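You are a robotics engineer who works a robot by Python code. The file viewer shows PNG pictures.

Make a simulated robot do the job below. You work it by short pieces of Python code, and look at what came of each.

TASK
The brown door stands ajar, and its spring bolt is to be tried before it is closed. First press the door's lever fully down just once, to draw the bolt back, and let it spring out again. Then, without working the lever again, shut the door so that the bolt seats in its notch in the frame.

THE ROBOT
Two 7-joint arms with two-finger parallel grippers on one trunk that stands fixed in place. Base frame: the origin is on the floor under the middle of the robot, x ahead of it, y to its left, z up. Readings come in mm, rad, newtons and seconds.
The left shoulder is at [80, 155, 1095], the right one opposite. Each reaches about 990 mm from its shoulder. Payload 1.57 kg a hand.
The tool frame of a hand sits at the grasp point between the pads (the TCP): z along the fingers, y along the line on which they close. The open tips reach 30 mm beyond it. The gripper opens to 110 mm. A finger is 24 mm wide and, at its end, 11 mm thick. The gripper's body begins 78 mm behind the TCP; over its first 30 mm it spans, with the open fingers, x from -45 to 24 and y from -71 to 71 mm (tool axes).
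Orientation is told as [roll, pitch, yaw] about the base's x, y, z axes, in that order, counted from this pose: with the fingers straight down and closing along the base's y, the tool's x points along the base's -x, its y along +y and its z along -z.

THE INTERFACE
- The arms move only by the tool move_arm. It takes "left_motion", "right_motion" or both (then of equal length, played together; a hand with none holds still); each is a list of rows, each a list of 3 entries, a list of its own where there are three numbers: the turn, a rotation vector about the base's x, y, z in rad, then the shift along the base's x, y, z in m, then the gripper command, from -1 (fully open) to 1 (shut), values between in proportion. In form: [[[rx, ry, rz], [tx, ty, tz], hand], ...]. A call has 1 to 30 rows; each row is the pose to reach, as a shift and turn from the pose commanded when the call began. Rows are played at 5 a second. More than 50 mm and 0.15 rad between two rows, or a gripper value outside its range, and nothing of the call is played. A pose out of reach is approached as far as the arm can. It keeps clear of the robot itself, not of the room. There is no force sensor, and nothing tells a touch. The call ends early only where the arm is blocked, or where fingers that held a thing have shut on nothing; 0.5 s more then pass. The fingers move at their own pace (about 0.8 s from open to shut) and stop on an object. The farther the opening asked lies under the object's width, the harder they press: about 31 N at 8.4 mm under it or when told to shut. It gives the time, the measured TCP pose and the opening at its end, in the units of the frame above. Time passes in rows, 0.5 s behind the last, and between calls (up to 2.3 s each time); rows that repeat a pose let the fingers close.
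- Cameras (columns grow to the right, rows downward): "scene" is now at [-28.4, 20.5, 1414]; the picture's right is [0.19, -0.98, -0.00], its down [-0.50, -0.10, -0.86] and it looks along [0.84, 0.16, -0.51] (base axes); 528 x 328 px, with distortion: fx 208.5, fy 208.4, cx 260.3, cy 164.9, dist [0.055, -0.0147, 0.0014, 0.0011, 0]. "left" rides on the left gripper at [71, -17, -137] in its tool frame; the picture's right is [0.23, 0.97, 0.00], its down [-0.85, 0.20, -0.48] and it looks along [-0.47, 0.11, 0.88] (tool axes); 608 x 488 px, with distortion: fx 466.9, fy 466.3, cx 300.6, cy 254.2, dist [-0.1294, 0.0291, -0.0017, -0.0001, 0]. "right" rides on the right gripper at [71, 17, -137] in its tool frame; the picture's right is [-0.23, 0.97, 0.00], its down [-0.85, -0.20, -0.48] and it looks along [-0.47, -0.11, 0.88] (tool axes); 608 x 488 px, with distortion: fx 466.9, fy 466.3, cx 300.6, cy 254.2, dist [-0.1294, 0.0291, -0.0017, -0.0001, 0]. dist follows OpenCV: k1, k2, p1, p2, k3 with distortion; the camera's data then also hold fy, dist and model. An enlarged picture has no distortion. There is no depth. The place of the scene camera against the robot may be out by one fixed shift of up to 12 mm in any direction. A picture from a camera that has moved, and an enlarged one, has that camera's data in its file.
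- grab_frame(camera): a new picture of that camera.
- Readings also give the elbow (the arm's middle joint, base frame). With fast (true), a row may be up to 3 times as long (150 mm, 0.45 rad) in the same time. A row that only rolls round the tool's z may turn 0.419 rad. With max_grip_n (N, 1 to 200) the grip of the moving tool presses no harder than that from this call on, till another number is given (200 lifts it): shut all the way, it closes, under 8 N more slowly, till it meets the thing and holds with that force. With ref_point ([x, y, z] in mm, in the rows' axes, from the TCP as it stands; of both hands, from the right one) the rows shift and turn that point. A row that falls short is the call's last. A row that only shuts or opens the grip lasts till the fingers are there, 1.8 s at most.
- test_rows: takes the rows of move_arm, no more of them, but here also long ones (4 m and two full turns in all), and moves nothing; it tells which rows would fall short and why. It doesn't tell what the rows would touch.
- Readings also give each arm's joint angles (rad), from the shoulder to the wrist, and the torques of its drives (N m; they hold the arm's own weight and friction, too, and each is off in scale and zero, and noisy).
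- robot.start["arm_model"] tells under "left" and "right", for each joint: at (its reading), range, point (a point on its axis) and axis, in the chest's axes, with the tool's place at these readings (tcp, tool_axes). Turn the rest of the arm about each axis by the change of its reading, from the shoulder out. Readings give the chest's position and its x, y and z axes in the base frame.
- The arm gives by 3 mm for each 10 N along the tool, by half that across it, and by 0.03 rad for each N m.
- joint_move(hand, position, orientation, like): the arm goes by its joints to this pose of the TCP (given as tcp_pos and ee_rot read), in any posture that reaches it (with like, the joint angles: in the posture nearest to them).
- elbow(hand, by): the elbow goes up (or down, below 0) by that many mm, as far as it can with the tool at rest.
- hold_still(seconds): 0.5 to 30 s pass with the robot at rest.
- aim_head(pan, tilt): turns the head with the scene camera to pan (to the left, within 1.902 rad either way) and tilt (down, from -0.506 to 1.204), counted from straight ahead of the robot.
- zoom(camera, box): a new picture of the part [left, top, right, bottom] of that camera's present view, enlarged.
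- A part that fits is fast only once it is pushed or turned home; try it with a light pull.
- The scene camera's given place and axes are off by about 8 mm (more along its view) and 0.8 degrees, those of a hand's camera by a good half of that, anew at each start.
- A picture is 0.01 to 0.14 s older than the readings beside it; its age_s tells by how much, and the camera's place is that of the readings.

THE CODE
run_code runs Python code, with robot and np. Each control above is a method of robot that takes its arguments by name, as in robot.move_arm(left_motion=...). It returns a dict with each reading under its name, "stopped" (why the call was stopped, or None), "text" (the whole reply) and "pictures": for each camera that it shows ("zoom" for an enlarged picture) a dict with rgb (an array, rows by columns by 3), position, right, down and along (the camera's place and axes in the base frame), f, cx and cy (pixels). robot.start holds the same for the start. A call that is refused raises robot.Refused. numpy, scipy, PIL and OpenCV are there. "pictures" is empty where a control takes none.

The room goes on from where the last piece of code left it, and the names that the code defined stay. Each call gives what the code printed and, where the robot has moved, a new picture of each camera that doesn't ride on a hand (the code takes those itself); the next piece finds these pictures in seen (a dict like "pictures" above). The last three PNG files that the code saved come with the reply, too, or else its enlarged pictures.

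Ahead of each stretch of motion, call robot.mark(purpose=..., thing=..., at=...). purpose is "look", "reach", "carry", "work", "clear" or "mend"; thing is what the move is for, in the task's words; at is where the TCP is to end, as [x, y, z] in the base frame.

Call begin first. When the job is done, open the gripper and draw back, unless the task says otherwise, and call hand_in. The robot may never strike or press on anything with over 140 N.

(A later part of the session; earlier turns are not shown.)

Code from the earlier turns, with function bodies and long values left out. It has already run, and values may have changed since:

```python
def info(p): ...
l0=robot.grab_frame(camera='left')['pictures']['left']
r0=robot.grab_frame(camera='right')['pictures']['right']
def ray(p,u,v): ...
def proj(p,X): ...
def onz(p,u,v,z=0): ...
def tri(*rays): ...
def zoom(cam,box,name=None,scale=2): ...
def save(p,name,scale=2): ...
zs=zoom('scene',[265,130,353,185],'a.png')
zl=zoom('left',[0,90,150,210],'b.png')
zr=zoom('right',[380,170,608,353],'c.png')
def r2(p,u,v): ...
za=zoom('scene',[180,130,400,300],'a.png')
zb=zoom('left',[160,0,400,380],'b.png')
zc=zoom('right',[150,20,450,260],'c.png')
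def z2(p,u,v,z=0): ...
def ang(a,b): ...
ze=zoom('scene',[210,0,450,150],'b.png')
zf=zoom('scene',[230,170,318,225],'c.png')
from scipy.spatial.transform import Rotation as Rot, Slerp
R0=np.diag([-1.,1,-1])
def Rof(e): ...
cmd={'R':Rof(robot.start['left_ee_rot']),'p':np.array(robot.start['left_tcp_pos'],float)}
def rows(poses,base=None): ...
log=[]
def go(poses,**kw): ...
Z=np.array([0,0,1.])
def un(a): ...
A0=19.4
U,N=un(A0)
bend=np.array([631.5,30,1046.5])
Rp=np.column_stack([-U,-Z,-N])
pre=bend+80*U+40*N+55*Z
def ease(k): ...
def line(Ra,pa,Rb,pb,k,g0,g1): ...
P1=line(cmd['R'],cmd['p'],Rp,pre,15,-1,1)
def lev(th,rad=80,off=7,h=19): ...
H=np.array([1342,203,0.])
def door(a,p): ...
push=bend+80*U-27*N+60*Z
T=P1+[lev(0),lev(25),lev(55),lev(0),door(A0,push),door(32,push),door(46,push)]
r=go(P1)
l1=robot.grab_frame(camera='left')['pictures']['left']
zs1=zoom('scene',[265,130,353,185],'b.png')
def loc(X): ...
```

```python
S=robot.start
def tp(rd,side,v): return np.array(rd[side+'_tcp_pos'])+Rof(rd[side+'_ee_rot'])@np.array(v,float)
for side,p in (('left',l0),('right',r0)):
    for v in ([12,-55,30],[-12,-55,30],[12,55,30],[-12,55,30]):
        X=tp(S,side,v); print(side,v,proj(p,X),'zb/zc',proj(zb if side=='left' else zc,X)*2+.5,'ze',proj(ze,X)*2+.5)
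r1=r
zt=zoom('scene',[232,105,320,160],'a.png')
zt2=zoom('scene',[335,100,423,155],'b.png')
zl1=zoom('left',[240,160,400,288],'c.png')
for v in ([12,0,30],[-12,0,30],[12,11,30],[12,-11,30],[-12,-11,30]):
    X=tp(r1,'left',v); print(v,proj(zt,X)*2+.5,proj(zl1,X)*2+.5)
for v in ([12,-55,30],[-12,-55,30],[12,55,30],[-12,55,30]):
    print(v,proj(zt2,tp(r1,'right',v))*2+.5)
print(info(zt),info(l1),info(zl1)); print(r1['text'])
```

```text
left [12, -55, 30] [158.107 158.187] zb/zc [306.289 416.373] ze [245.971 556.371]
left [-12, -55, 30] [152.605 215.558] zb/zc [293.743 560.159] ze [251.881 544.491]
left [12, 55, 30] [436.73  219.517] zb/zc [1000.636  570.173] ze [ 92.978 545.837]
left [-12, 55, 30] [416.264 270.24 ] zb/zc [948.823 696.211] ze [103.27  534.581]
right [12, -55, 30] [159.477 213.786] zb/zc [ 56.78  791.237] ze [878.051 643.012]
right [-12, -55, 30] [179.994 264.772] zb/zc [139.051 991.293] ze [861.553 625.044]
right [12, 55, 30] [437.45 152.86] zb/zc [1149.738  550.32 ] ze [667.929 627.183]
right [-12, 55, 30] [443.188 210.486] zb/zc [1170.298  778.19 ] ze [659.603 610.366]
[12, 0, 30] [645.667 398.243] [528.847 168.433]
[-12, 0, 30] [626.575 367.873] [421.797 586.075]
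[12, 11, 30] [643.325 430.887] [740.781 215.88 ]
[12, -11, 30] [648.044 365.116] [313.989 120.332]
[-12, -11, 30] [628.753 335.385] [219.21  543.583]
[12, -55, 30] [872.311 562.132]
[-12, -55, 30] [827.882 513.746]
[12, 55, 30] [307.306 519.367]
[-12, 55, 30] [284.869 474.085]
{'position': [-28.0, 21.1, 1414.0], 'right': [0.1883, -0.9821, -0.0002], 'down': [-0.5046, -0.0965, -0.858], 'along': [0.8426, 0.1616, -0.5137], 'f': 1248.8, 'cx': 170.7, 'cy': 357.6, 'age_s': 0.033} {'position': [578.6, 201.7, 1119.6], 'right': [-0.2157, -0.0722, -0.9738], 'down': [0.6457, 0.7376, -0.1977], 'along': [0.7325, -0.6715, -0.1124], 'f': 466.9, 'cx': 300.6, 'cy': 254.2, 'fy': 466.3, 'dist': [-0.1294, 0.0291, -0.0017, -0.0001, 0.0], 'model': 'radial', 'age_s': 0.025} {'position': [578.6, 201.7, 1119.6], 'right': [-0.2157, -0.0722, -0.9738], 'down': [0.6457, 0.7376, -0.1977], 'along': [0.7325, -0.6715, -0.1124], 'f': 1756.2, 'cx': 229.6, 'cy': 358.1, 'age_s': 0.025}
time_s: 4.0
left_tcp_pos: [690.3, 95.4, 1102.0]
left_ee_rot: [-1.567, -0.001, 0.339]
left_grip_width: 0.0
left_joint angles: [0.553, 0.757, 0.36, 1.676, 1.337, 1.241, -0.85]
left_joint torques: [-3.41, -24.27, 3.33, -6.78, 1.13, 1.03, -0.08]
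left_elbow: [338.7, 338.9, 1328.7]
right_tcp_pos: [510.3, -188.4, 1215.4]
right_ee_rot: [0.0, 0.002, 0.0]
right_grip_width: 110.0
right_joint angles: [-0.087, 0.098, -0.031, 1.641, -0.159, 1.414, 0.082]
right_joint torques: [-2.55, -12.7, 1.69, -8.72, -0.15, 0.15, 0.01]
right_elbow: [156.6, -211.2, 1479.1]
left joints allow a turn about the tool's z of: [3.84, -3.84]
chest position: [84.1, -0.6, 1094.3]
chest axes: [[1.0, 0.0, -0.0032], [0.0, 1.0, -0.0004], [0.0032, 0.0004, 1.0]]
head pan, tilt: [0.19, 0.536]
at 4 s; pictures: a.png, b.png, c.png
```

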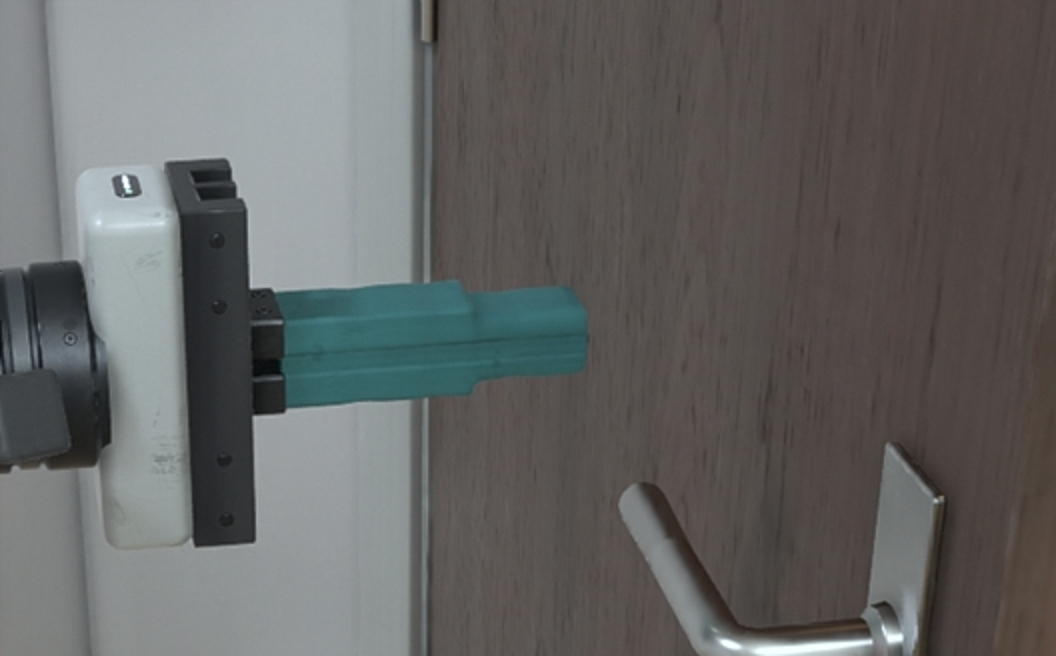

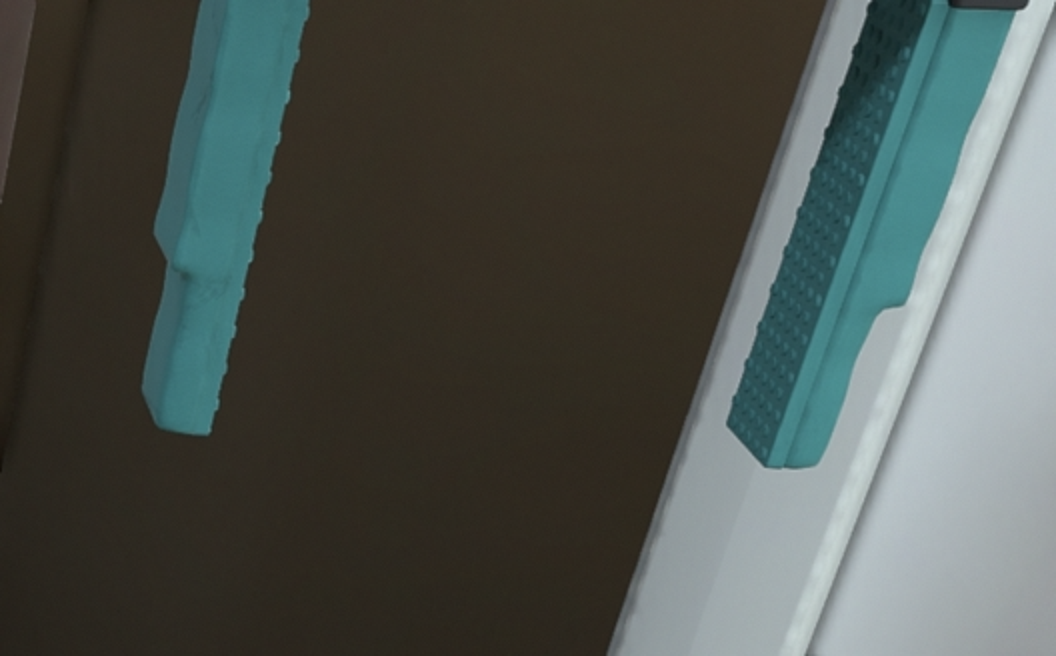

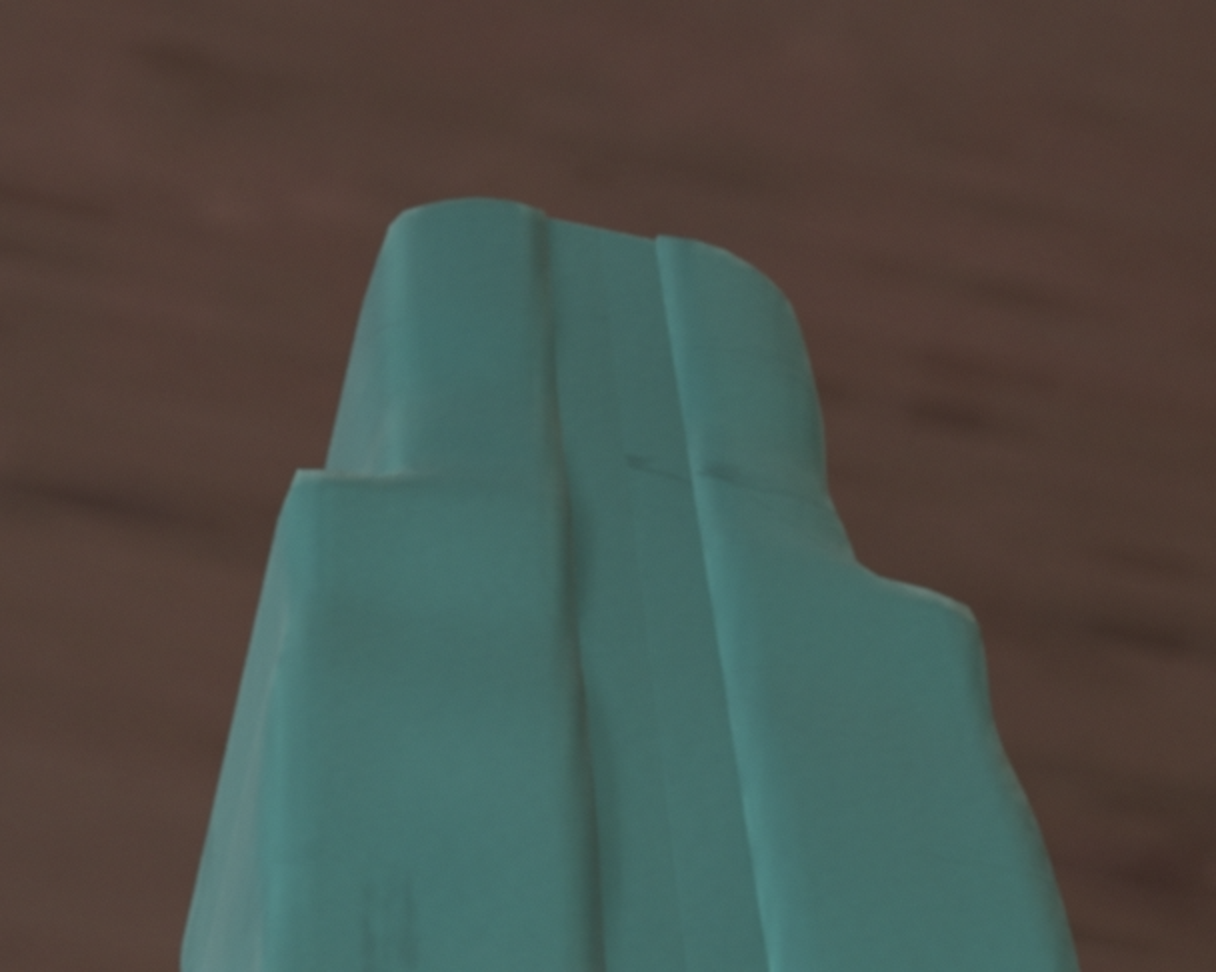

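```python
from scipy.optimize import least_squares
def nxy(p,u,v):
    o,d=r2(p,u,v); B=np.array([p['right'],p['down'],p['along']]); c=np.linalg.solve(B.T,d); return c[:2]/c[2]
known=[('l',zb,S,'left',(1,-55),(346,421)),('l',zb,S,'left',(1,55),(1043,571)),('l',zb,S,'left',(-1,55),(992,688)),('l',zl1,r1,'left',(1,0),(602,229)),
('r',zc,S,'right',(1,-55),(84,816)),('r',zc,S,'right',(1,55),(1199,565)),('r',r0,S,'right',(-1,-55),(372,534)),
('s',zt,r1,'left',(1,0),(588,339)),('s',zt2,r1,'right',(1,-55),(765,467)),('s',zt2,r1,'right',(-1,-55),(727,424)),('s',zt2,r1,'right',(1,55),(211,435)),
('s',ze,S,'left',(1,-55),(222,534)),('s',ze,S,'left',(1,55),(68,526))]
feat={'key':[('l',l1,1161,168),('l',zl,338,418),('s',zs1,479,490)],
'neck':[('l',l1,998,120),('l',zl,125,553),('s',zs1,478,347)],
'bend':[('l',l1,1066,118),('l',zl,558,503),('s',zs1,333,356)],
'tip':[('l',l1,896,583),('s',zs1,248,203)],
'ptop':[('l',l1,745,132),('s',zs1,497,146)],
'pbot':[('s',zs,497,609),('l',zl,408,188)],
'dbot':[('l',zb,423,71),('r',zc,821,177)],
'casing':[('l',zb,560,706),('s',zf,436,557)],
'bolt':[('r',zr,352,183),('s',zs,679,482)]}
zpr={'dbot':(8,4),'casing':(0,1)}
names=list(feat)
ci={'s':0,'l':6,'r':12}
def camc(x,c,p,X):
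    B=np.array([p['right'],p['down'],p['along']]); k=ci[c]
    return Rot.from_rotvec(x[k+3:k+6]).apply(B@(X-np.array(p['position']))-x[k:k+3])
def res(x):
    o=[x[0:3]/9,x[3:6]/0.012,x[6:9]/3.5,x[9:12]/0.007,x[12:15]/3.5,x[15:18]/0.007,[(x[18]-11.5)/1,(x[19]-30)/0.7]]
    for c,p,rd,side,(sx,y),uv in known:
        q=camc(x,c,p,tp(rd,side,[sx*x[18],y,x[19]])); o.append((q[:2]-nxy(p,*uv)*q[2])/(1.0 if c=='s' else 0.5))
    for i,n in enumerate(names):
        X=x[20+3*i:23+3*i]
        for c,p,u,v in feat[n]:
            q=camc(x,c,p,X); o.append((q[:2]/q[2]-nxy(p,u,v))/(0.0012 if c=='s' else 0.003)/(2 if n in('bend','neck') else 1))
        if n in zpr: o.append([(X[2]-zpr[n][0])/zpr[n][1]])
    return np.concatenate(o)
x0=np.concatenate([np.zeros(18),[11.5,30]]+[tri(*[r2(p,u,v) for c,p,u,v in feat[n]])[0] for n in names])
sol=least_squares(res,x0,x_scale='jac'); xs=sol.x
sd=np.sqrt(np.diag(np.linalg.inv(sol.jac.T@sol.jac)))
print(sol.cost,xs[:20]); print(np.round(sol.fun,1))
F={n:xs[20+3*i:23+3*i] for i,n in enumerate(names)}
for i,n in enumerate(names): print(n,F[n],loc(F[n]),sd[20+3*i:23+3*i])
def cray(c,p,u,v):
    B=np.array([p['right'],p['down'],p['along']]); k=ci[c]
    d=B.T@Rot.from_rotvec(xs[k+3:k+6]).inv().apply(np.append(nxy(p,u,v),1)); return np.array(p['position'])+B.T@xs[k:k+3],d/np.linalg.norm(d)
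def cz(c,p,u,v,z=0): o,d=cray(c,p,u,v); return o+d*(z-o[2])/d[2]
a,b=cz('l',zb,423,71,8),cz('l',zb,553,703,8); print('door',a,b,ang(a,b))
a,b=cz('s',za,497,535,8),cz('s',zf,451,553,8); print('door s',a,b,ang(a,b))
a,b=cz('r',zc,5,205),cz('r',zc,430,462); print('skirt',a,b,ang(a,b), cz('r',zc,478,490),cz('r',zc,487,507))
print(ang(cz('r',zc,478,490),F['casing']),ang(F['bend'],F['tip']))
```

```text
45.04129366838469 [12.736 11.207 -7.843  0.007 -0.005 -0.013 -6.138 -0.597 -1.089  0.006
 -0.001 -0.003 -3.135 -2.558  2.383  0.009  0.002 -0.005 10.78  29.049]
[ 1.4  1.2 -0.9  0.5 -0.4 -1.1 -1.8 -0.2 -0.3  0.8 -0.2 -0.5 -0.9 -0.7
  0.7  1.3  0.2 -0.7 -0.7 -1.4 -0.5  1.4 -2.9  1.6 -2.2  0.3  3.7 -3.7
  0.2 -0.1 -0.3  0.3 -0.3 -0.6 -2.   1.7  0.   0.3  0.3  0.9  0.6 -0.
 -0.7  0.1  1.4 -0.1  1.1 -0.3 -0.4  1.2  0.2 -0.9  0.4 -0.3 -0.1  0.7
 -0.  -0.1  0.7  0.3 -0.5 -0.4  0.1 -1.2  0.1 -0.   0.  -0.2  1.3 -0.1
  0.1 -1.7 -0.7  0.4 -0.8  0.3  0.6 -0.3 -0.4  0.5  0.1  0.4  0.7  0.2
  0.4  0.1  0.8  0.3  0.6  0.4]
key [662.2   -37.629 966.307] [  6.494 -73.987 -80.193] [1.033 1.13  1.072]
neck [ 660.955  -31.75  1019.307] [  7.271 -68.028 -27.193] [1.461 1.687 1.549]
bend [ 641.3     12.742 1025.384] [  3.511 -19.533 -21.116] [1.192 1.551 1.41 ]
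tip [ 755.656   47.558 1016.965] [122.939 -24.679 -29.535] [1.921 1.317 1.176]
ptop [ 682.251  -31.631 1080.306] [ 27.398 -74.989  33.806] [1.032 1.097 0.718]
pbot [644.013 -46.459 931.087] [ -13.594  -76.274 -115.413] [1.849 1.161 1.806]
dbot [608.31  -68.131   8.481] [  -54.469   -84.856 -1038.019] [4.9   4.338 3.971]
casing [1347.057  213.006    0.051] [  735.717   -65.064 -1046.449] [6.66  5.126 0.999]
bolt [ 602.573  -91.445 1011.415] [ -67.624 -104.941  -35.085] [2.138 0.863 1.877]
door [609.927 -70.208   8.   ] [1336.286  200.201    8.   ] (np.float64(20.419344377009185), np.float64(775.0607757750124))
door s [875.841  34.129   8.   ] [1346.473  201.796    8.   ] (np.float64(19.60895483502077), np.float64(499.60717931315924))
skirt [ 494.744 -620.398    0.   ] [ 733.916 -382.38     0.   ] (np.float64(44.861422900710814), np.float64(337.42483173344607)) [ 762.269 -353.221    0.   ] [ 776.194 -350.038    0.   ]
(np.float64(44.07616490943067), np.float64(813.9968792457998)) (np.float64(16.93261950041246), np.float64(119.83503828191013))
at 4 s; pictures: none, as the robot has not moved
```

```python
bend=bend+6.5*U-23*N-27.5*Z
A0=20.0; U,N=un(A0); Rp=np.column_stack([-U,-Z,-N])
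cmd['p']=np.array(r1['left_tcp_pos'],float)
def lv(th,h=20): return lev(th,rad=90,off=7,h=h)
p0=cmd['p']; p2=lv(0)[1]; p1=p2+35*Z
P=[(Rp,(1-s)**2*p0+2*s*(1-s)*p1+s*s*p2,1) for s in (0.15,0.4,0.65,0.85,1)]
P+=[lv(t) for t in (5,11,17,23,28)]
for R,p,g in P: print(loc(p))
robot.mark(purpose='reach',thing="the door's lever",at=p2.tolist())
r=go(P[:4]+[lv(0,23)])
l2=robot.grab_frame(camera='left')['pictures']['left']; save(l2,'a.png')
zs2=zoom('scene',[265,130,353,185],'b.png')
zbolt0=zoom('scene',[300,160,340,185],'c.png')
```

```text
[76.535 48.48  74.443]
[83.291 27.668 59.48 ]
[87.717 14.033 43.642]
[89.581  8.292 30.342]
[90.  7. 20.]
[91.401  7.    12.08 ]
[92.163  7.     2.46 ]
[91.915  7.    -7.187]
[ 90.66    7.    -16.756]
[ 88.855   7.    -24.593]
stopped None t 5.3 tcp [727.6, 46.3, 1043.0] err [ 0.151 -1.525  1.   ] rot err [ 0.001  0.002 -0.002] grip 0.0
 q [0.468, 0.925, 0.372, 1.58, 1.374, 1.152, -0.923] tau [-4.04, -26.36, 3.56, -6.04, 1.09, 1.01, -0.05] elbow [383.6, 327.4, 1276.7]
at 5 s; pictures: scene, a.png, b.png, c.png
```

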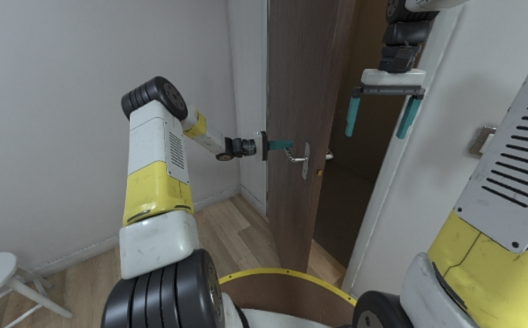

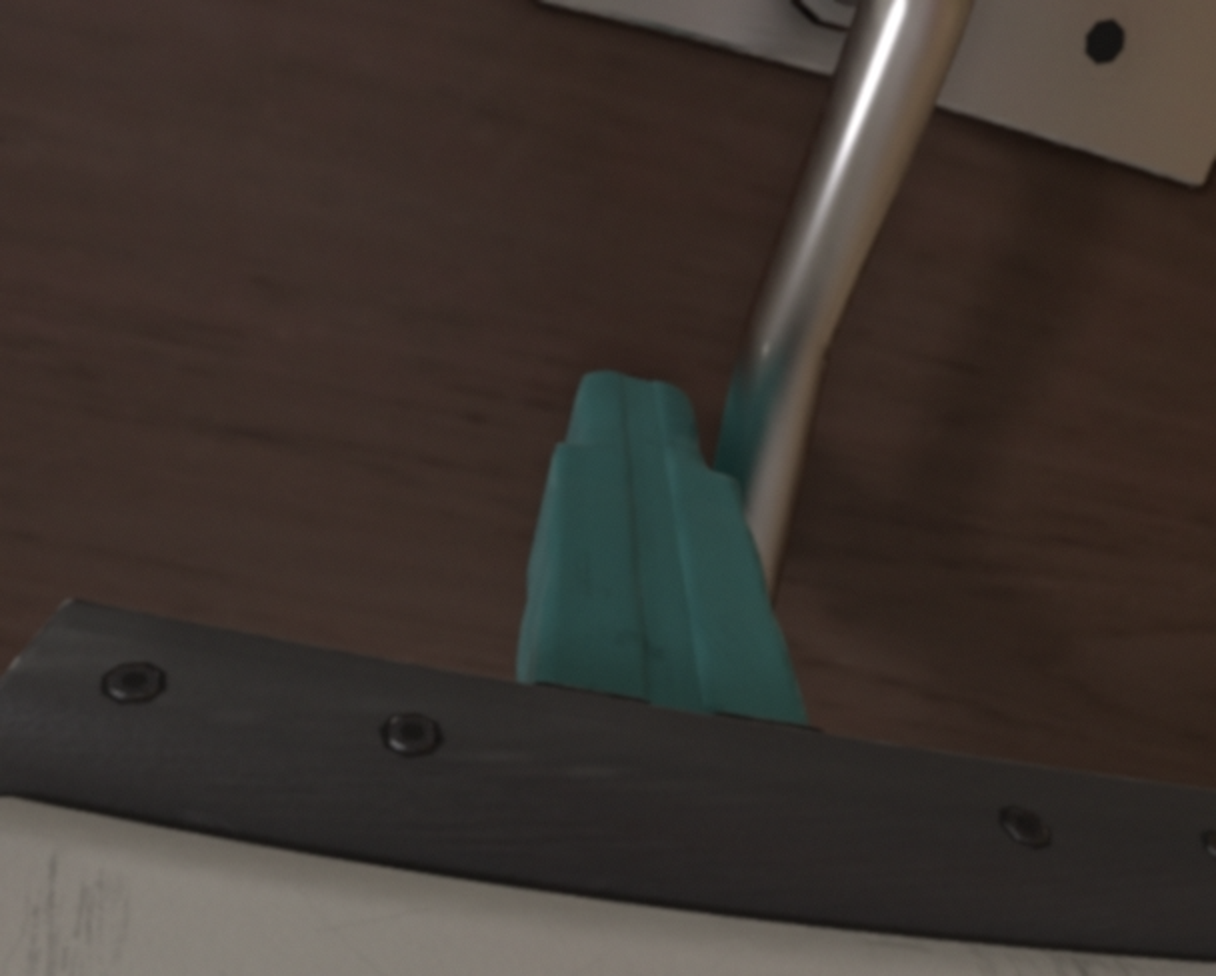

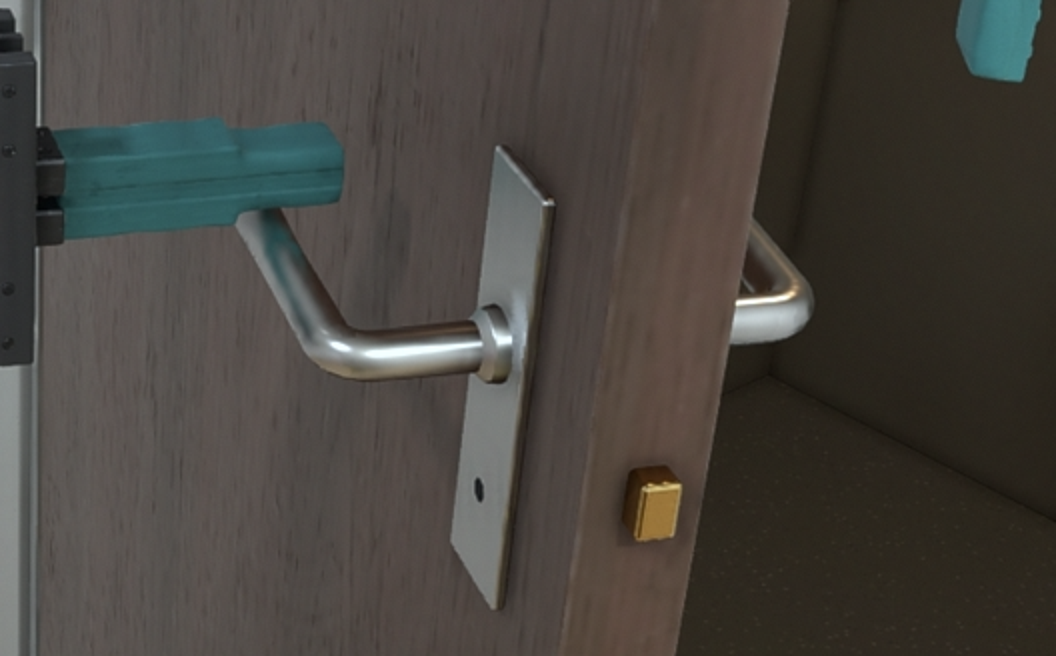

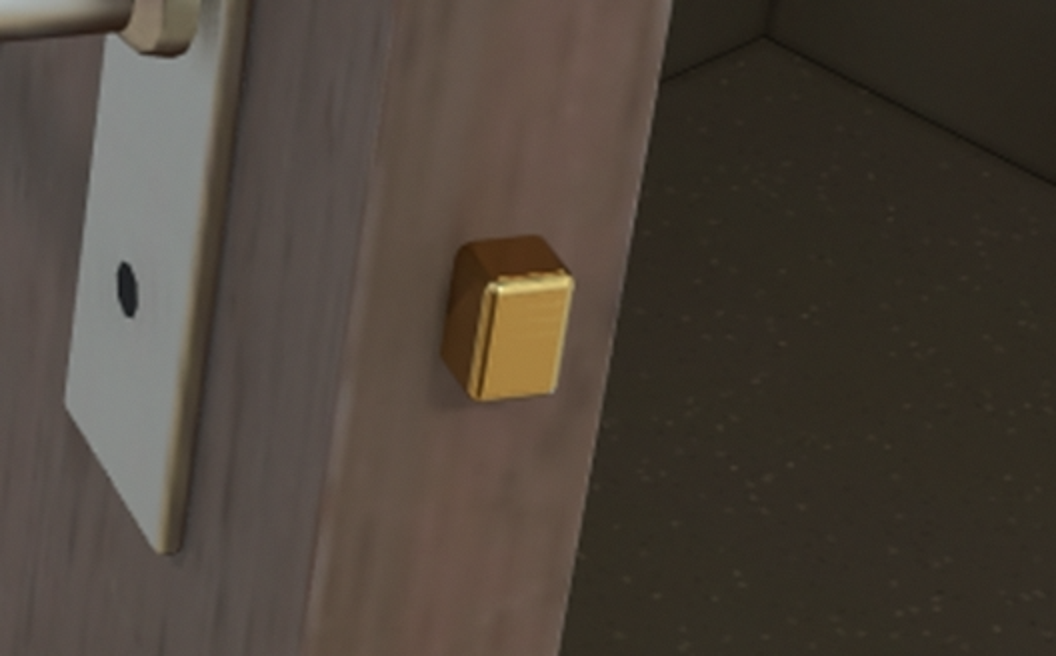

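```python
robot.mark(purpose='work',thing="the door's lever",at=lv(28)[1].tolist())
r=go([lv(t) for t in (3,9,16,23,28)])
l3=robot.grab_frame(camera='left')['pictures']['left']; save(l3,'a.png')
zs3=zoom('scene',[265,130,353,185],'b.png')
zbolt1=zoom('scene',[300,160,340,185],'c.png')
```

```text
stopped None t 6.7 tcp [727.1, 46.4, 994.6] err [ 0.727 -1.033  0.193] rot err [-0.003  0.     0.001] grip 0.0
 q [0.457, 1.012, 0.337, 1.557, 1.384, 1.169, -0.508] tau [-3.99, -24.07, 1.8, -5.41, 0.25, 0.54, -0.06] elbow [402.8, 323.0, 1245.3]
at 7 s; pictures: scene, a.png, b.png, c.png
```

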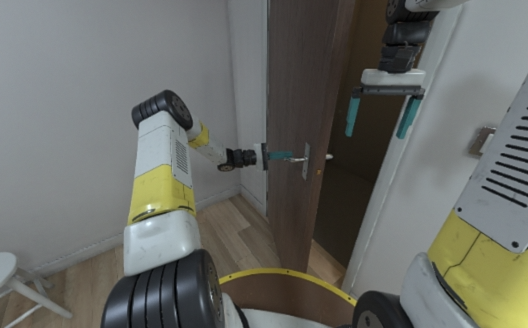

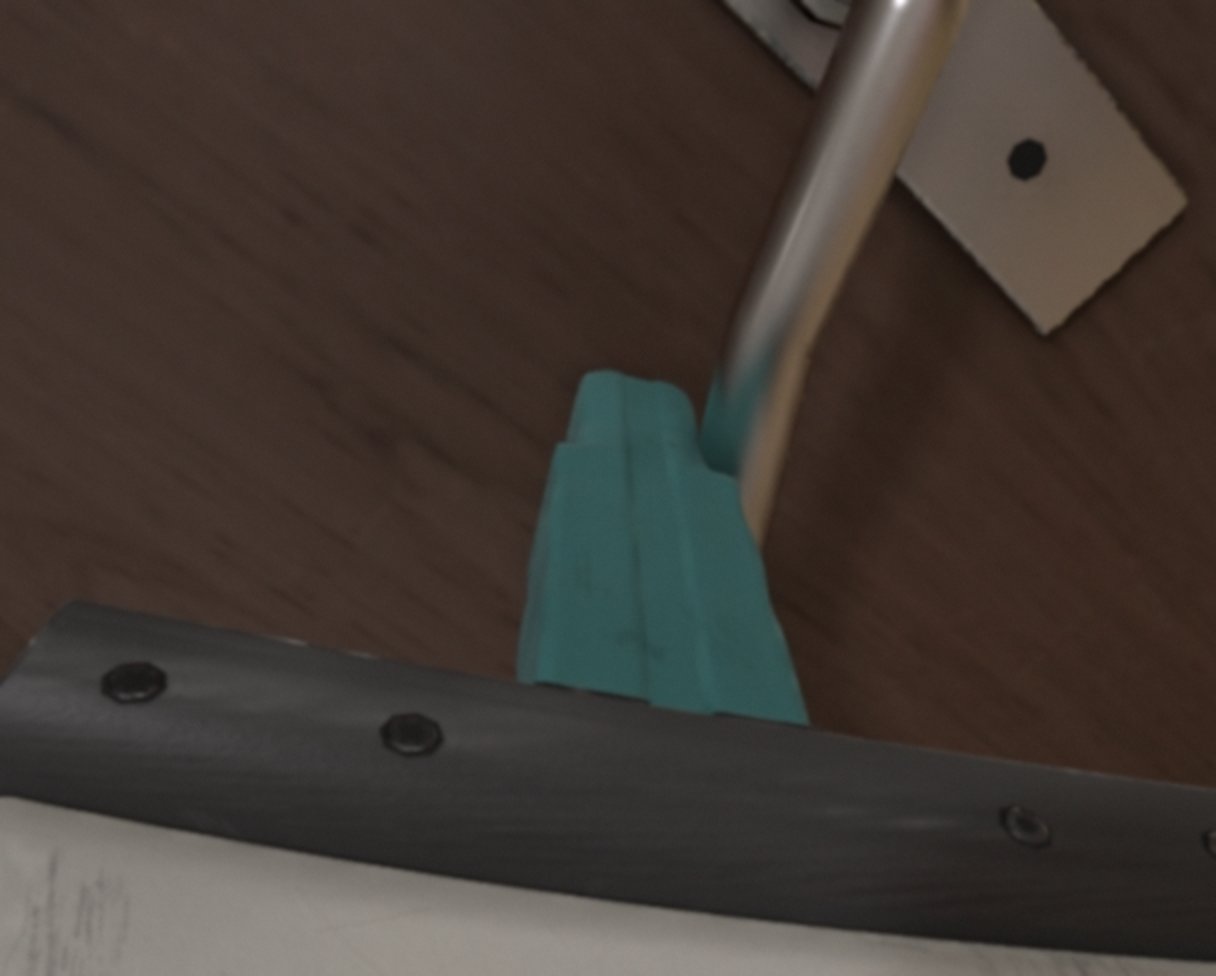

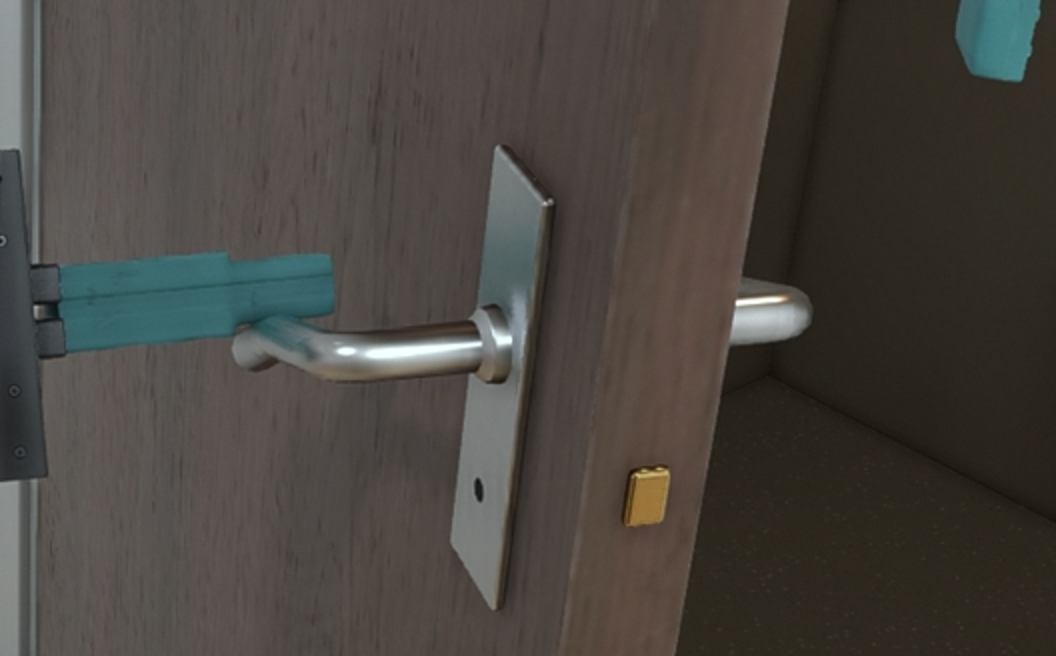

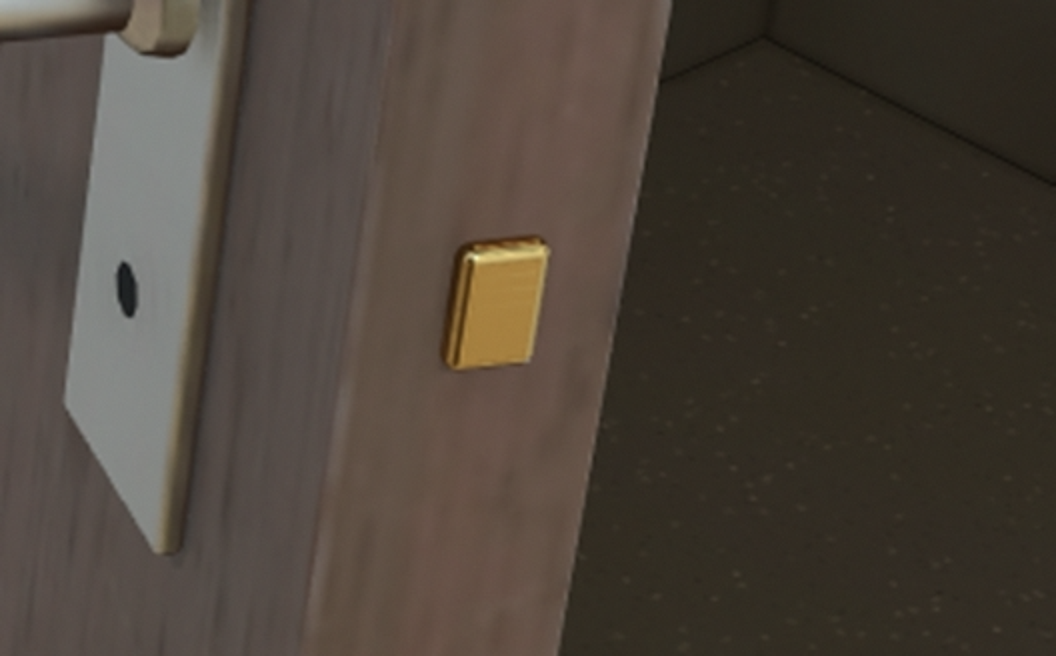

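```python
robot.mark(purpose='work',thing="the door's lever",at=lv(39)[1].tolist())
r=go([lv(t) for t in (33,37,39)])
l4=robot.grab_frame(camera='left')['pictures']['left']; save(l4,'a.png')
zs4=zoom('scene',[265,130,353,185],'b.png')
zbolt2=zoom('scene',[300,160,340,185],'c.png')
```

```text
stopped None t 7.5 tcp [722.3, 45.2, 978.4] err [ 1.871 -0.07   0.496] rot err [-0.002  0.006 -0.002] grip 0.0
 q [0.456, 1.033, 0.325, 1.566, 1.391, 1.176, -0.346] tau [-4.33, -24.29, 1.89, -4.68, -0.07, 0.42, -0.06] elbow [403.4, 324.5, 1238.3]
at 7 s; pictures: scene, a.png, b.png, c.png
```

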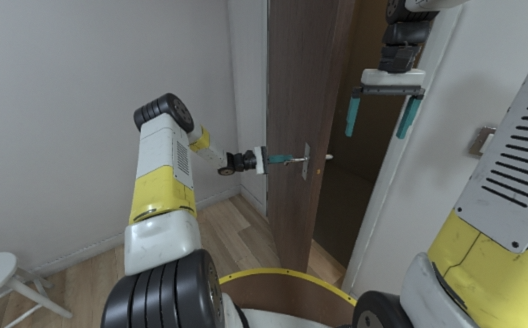

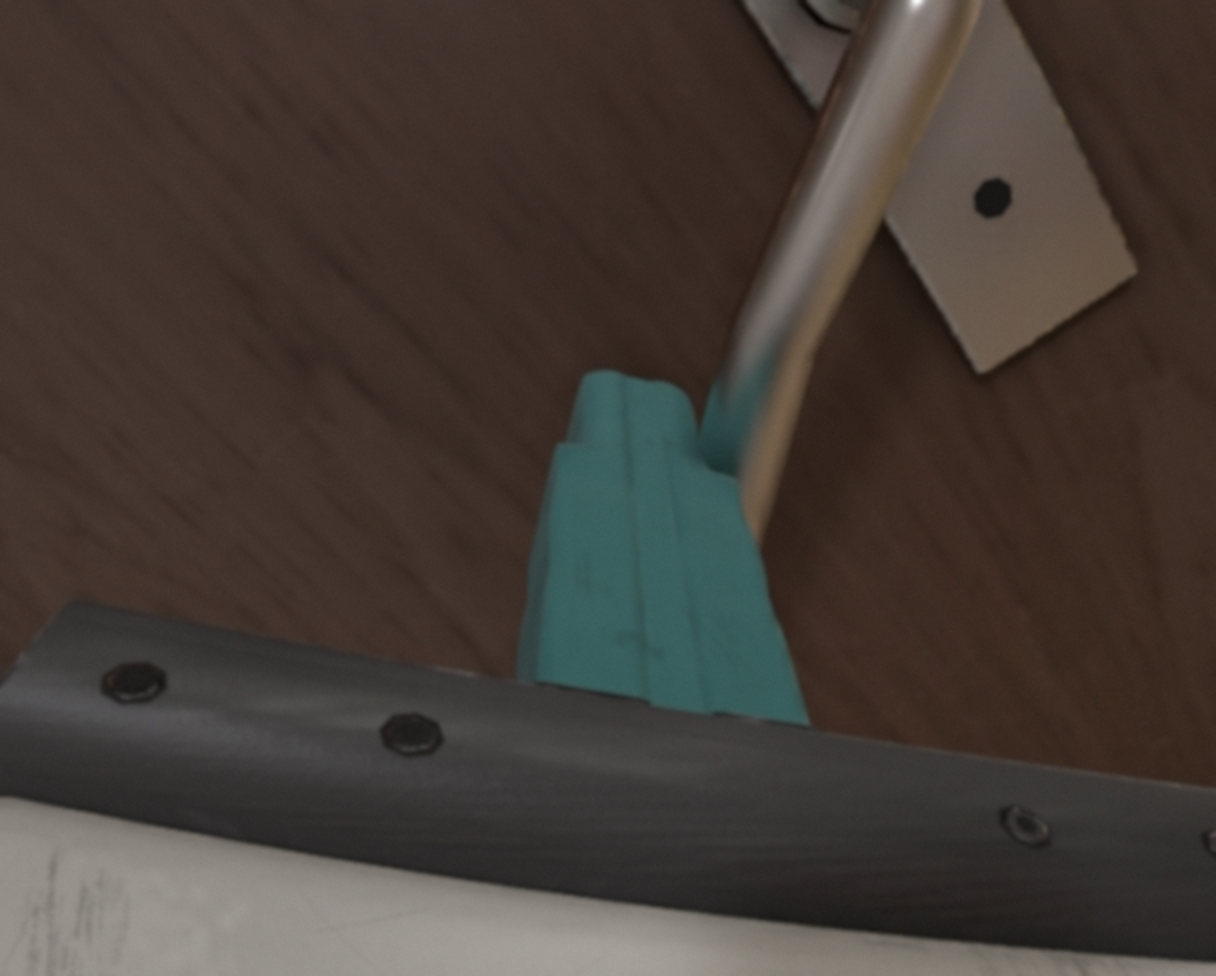

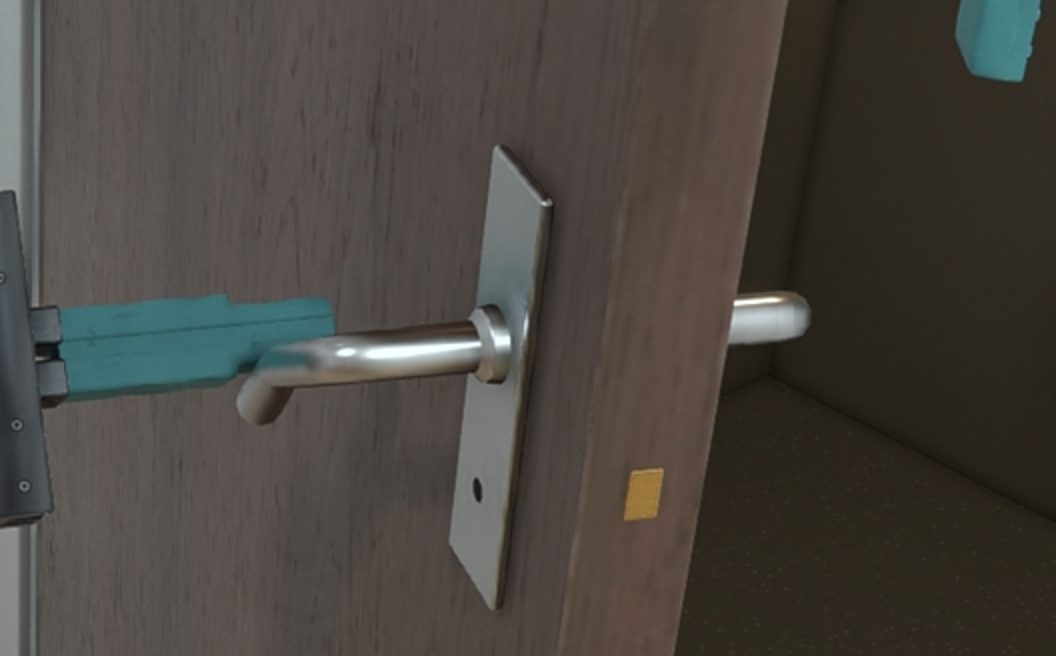

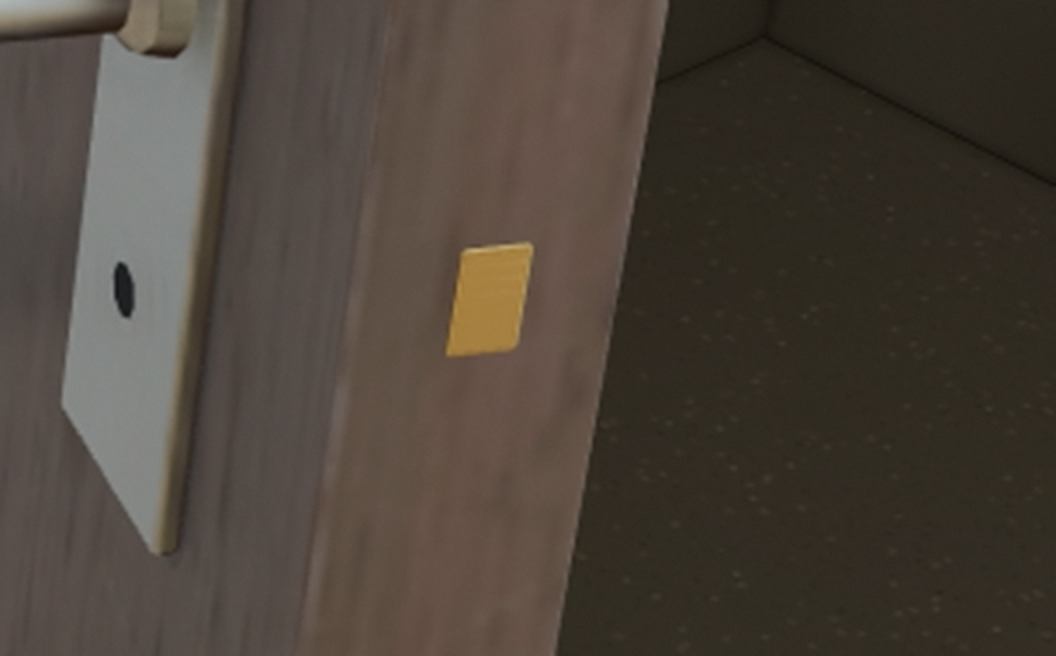

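```python
robot.mark(purpose='work',thing="the door's lever",at=lv(44)[1].tolist())
r=go([lv(t) for t in (42,44)])
l5=robot.grab_frame(camera='left')['pictures']['left']; save(l5,'a.png')
zs5=zoom('scene',[265,130,353,185],'b.png')
zbolt3=zoom('scene',[300,160,340,185],'c.png')
```

```text
stopped None t 8.2 tcp [719.7, 43.8, 972.9] err [ 2.932 -0.137  2.032] rot err [-0.003  0.003  0.   ] grip 0.0
 q [0.456, 1.044, 0.321, 1.574, 1.398, 1.176, -0.278] tau [-3.98, -22.98, 2.14, -4.04, -0.12, 0.44, -0.17] elbow [406.8, 325.0, 1233.8]
at 8 s; pictures: scene, a.png, b.png, c.png
```

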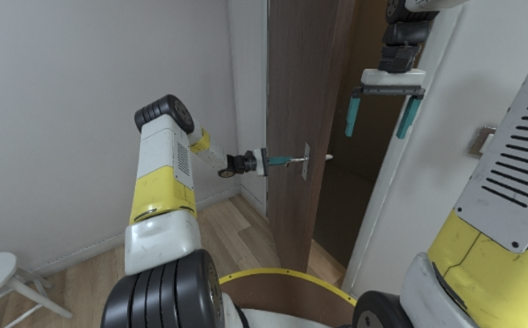

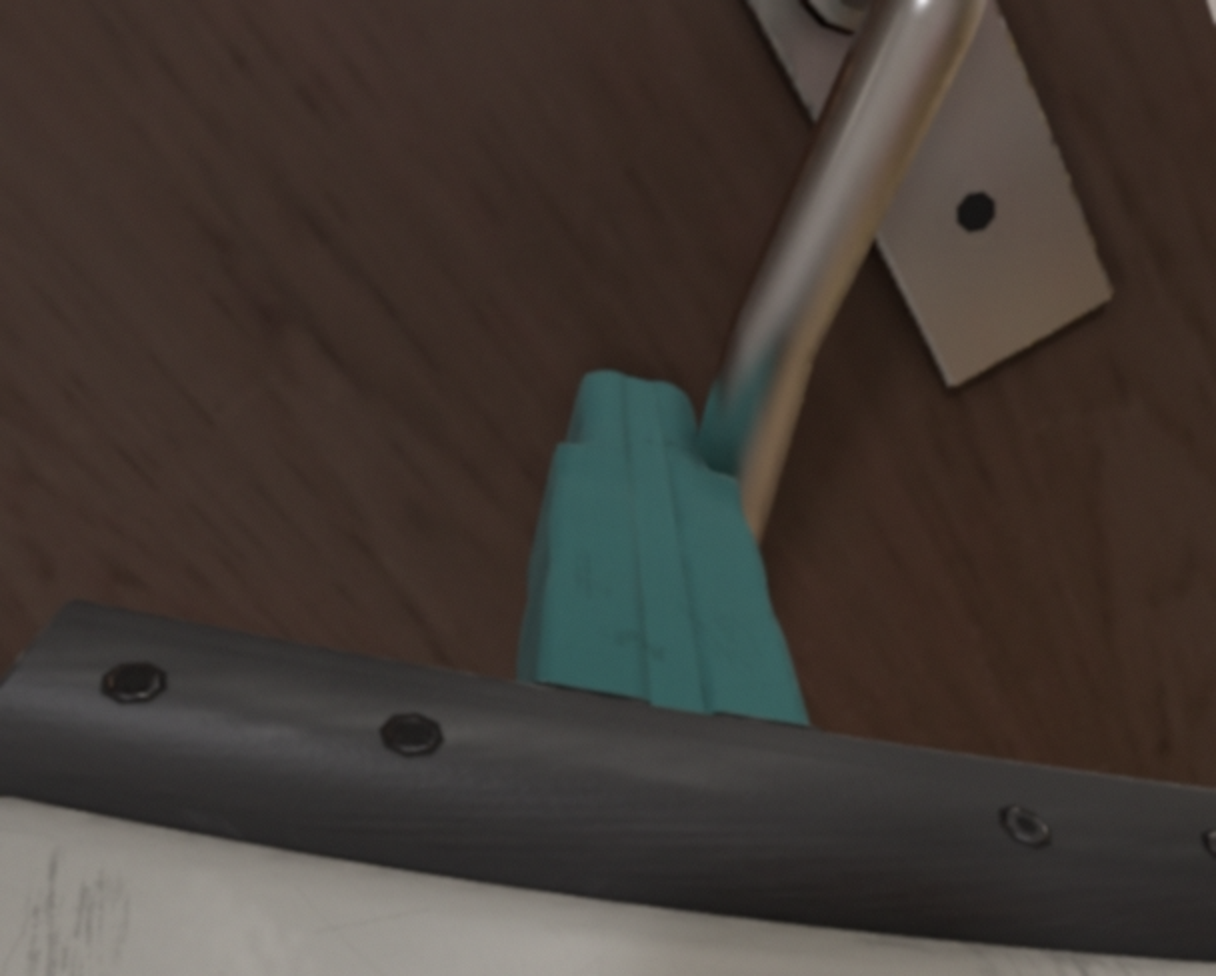

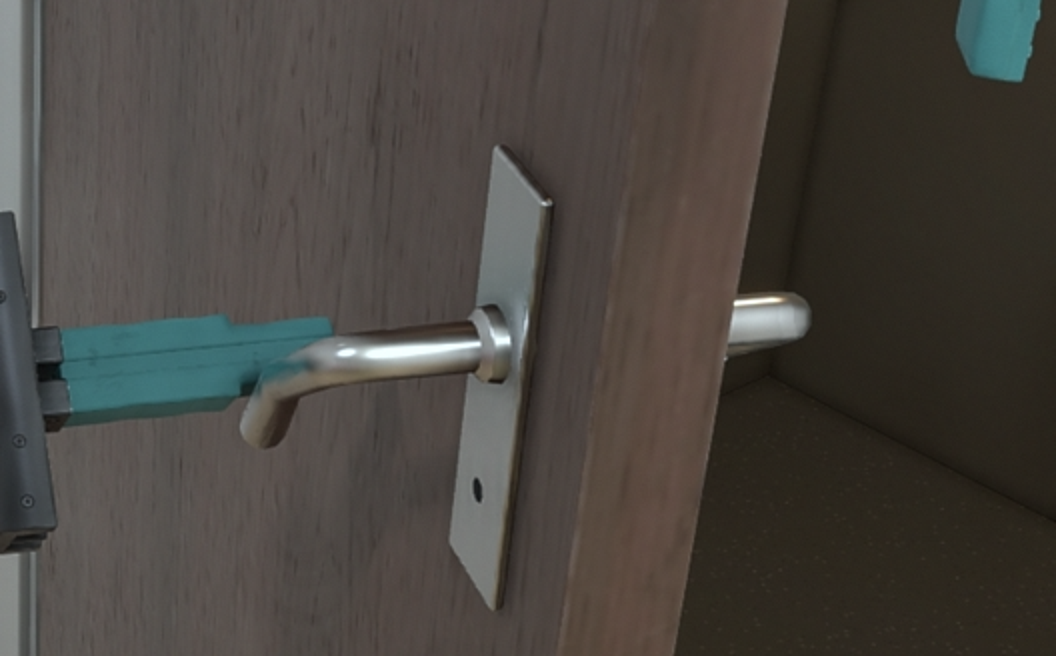

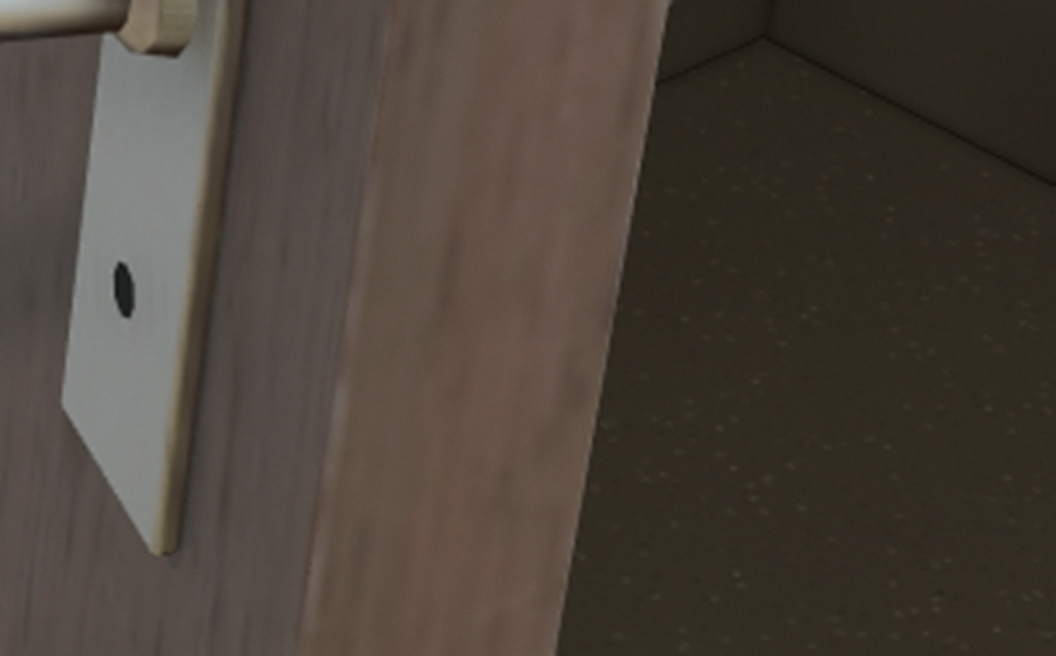

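```python
robot.mark(purpose='work',thing="the door's lever",at=lv(50)[1].tolist())
r=go([lv(t) for t in (47.5,50)])
l6=robot.grab_frame(camera='left')['pictures']['left']; save(l6,'a.png')
zs6=zoom('scene',[265,130,353,185],'b.png')
```

```text
stopped None t 9.1 tcp [718.7, 43.8, 971.7] err [7.065 1.731 8.788] rot err [-0.006 -0.003  0.009] grip 0.0
 q [0.456, 1.045, 0.319, 1.587, 1.412, 1.176, -0.197] tau [-5.9, -13.39, -2.02, 2.7, -3.99, -1.01, -0.13] elbow [406.8, 325.0, 1233.8]
at 9 s; pictures: scene, a.png, b.png
```

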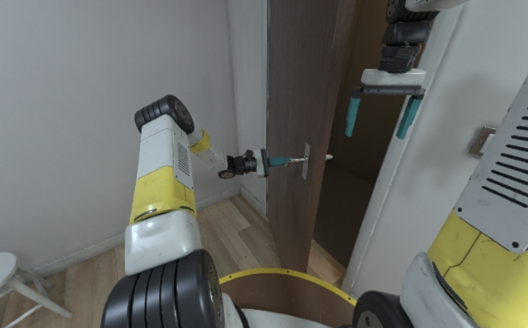

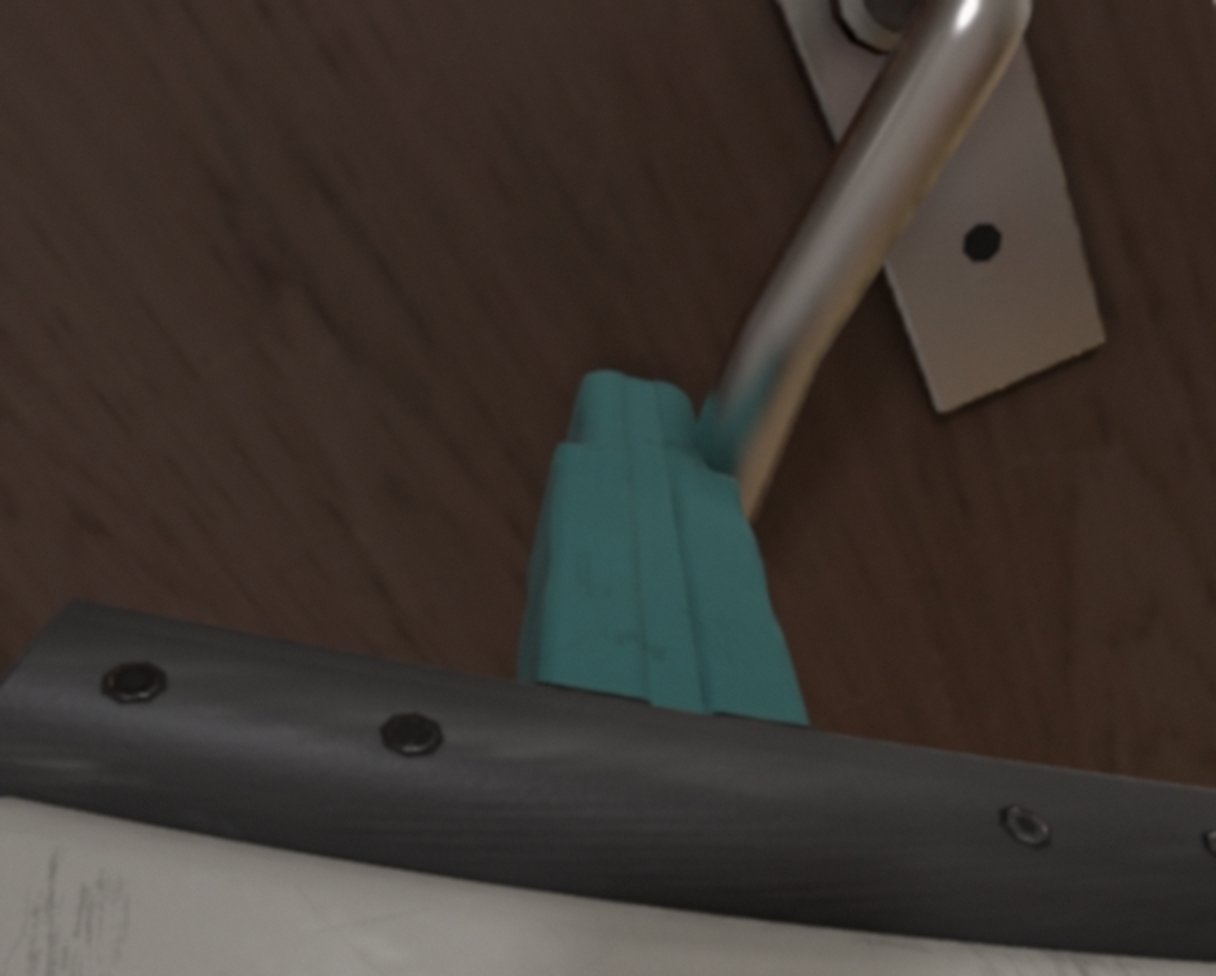

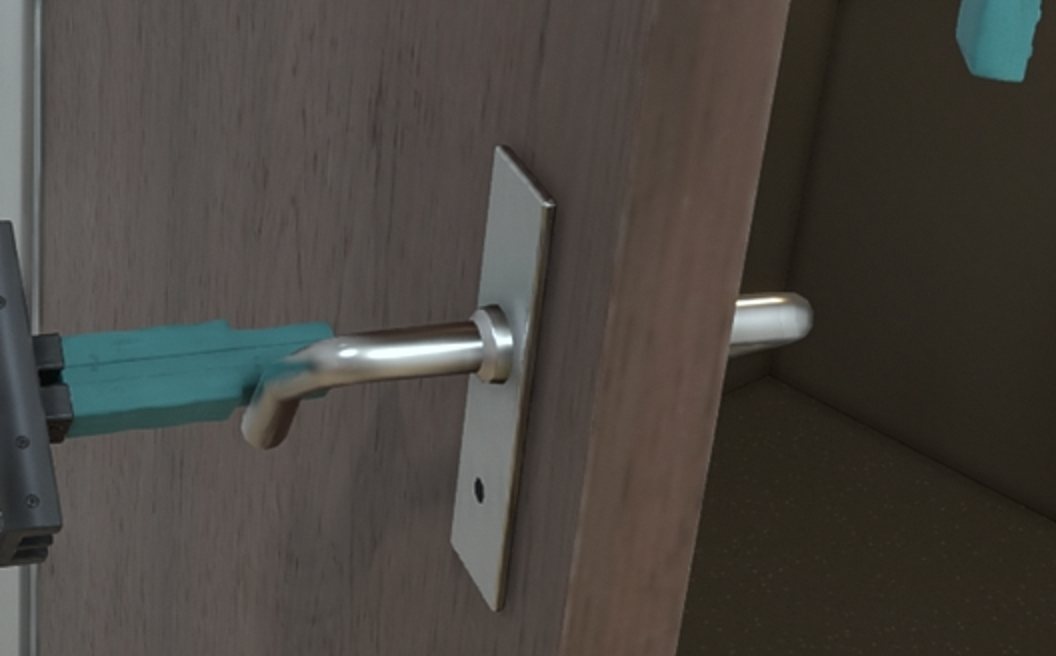

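```python
up=bend+90*U+0*N+47*Z
robot.mark(purpose='clear',thing="the door's lever",at=up.tolist())
r=go([lv(t) for t in (45,37,29,21,13,5)]+[lv(0,26),(Rp,bend+90*U+5*N+39*Z,1),(Rp,up,1)])
print(loc(np.array(r['left_tcp_pos'])))
l7=robot.grab_frame(camera='left')['pictures']['left']; save(l7,'a.png')
zs7=zoom('scene',[265,130,353,185],'b.png')
zbolt4=zoom('scene',[300,160,340,185],'c.png')
```

```text
stopped None t 11.4 tcp [729.9, 40.4, 1066.6] err [ 0.057 -0.847  0.6  ] rot err [0.002 0.001 0.004] grip 0.0
 q [0.454, 0.881, 0.379, 1.588, 1.389, 1.14, -0.892] tau [-3.68, -25.99, 3.68, -6.3, 1.05, 1.03, -0.07] elbow [379.4, 318.6, 1292.9]
[89.764 -0.815 47.6  ]
at 11 s; pictures: scene, a.png, b.png, c.png
```

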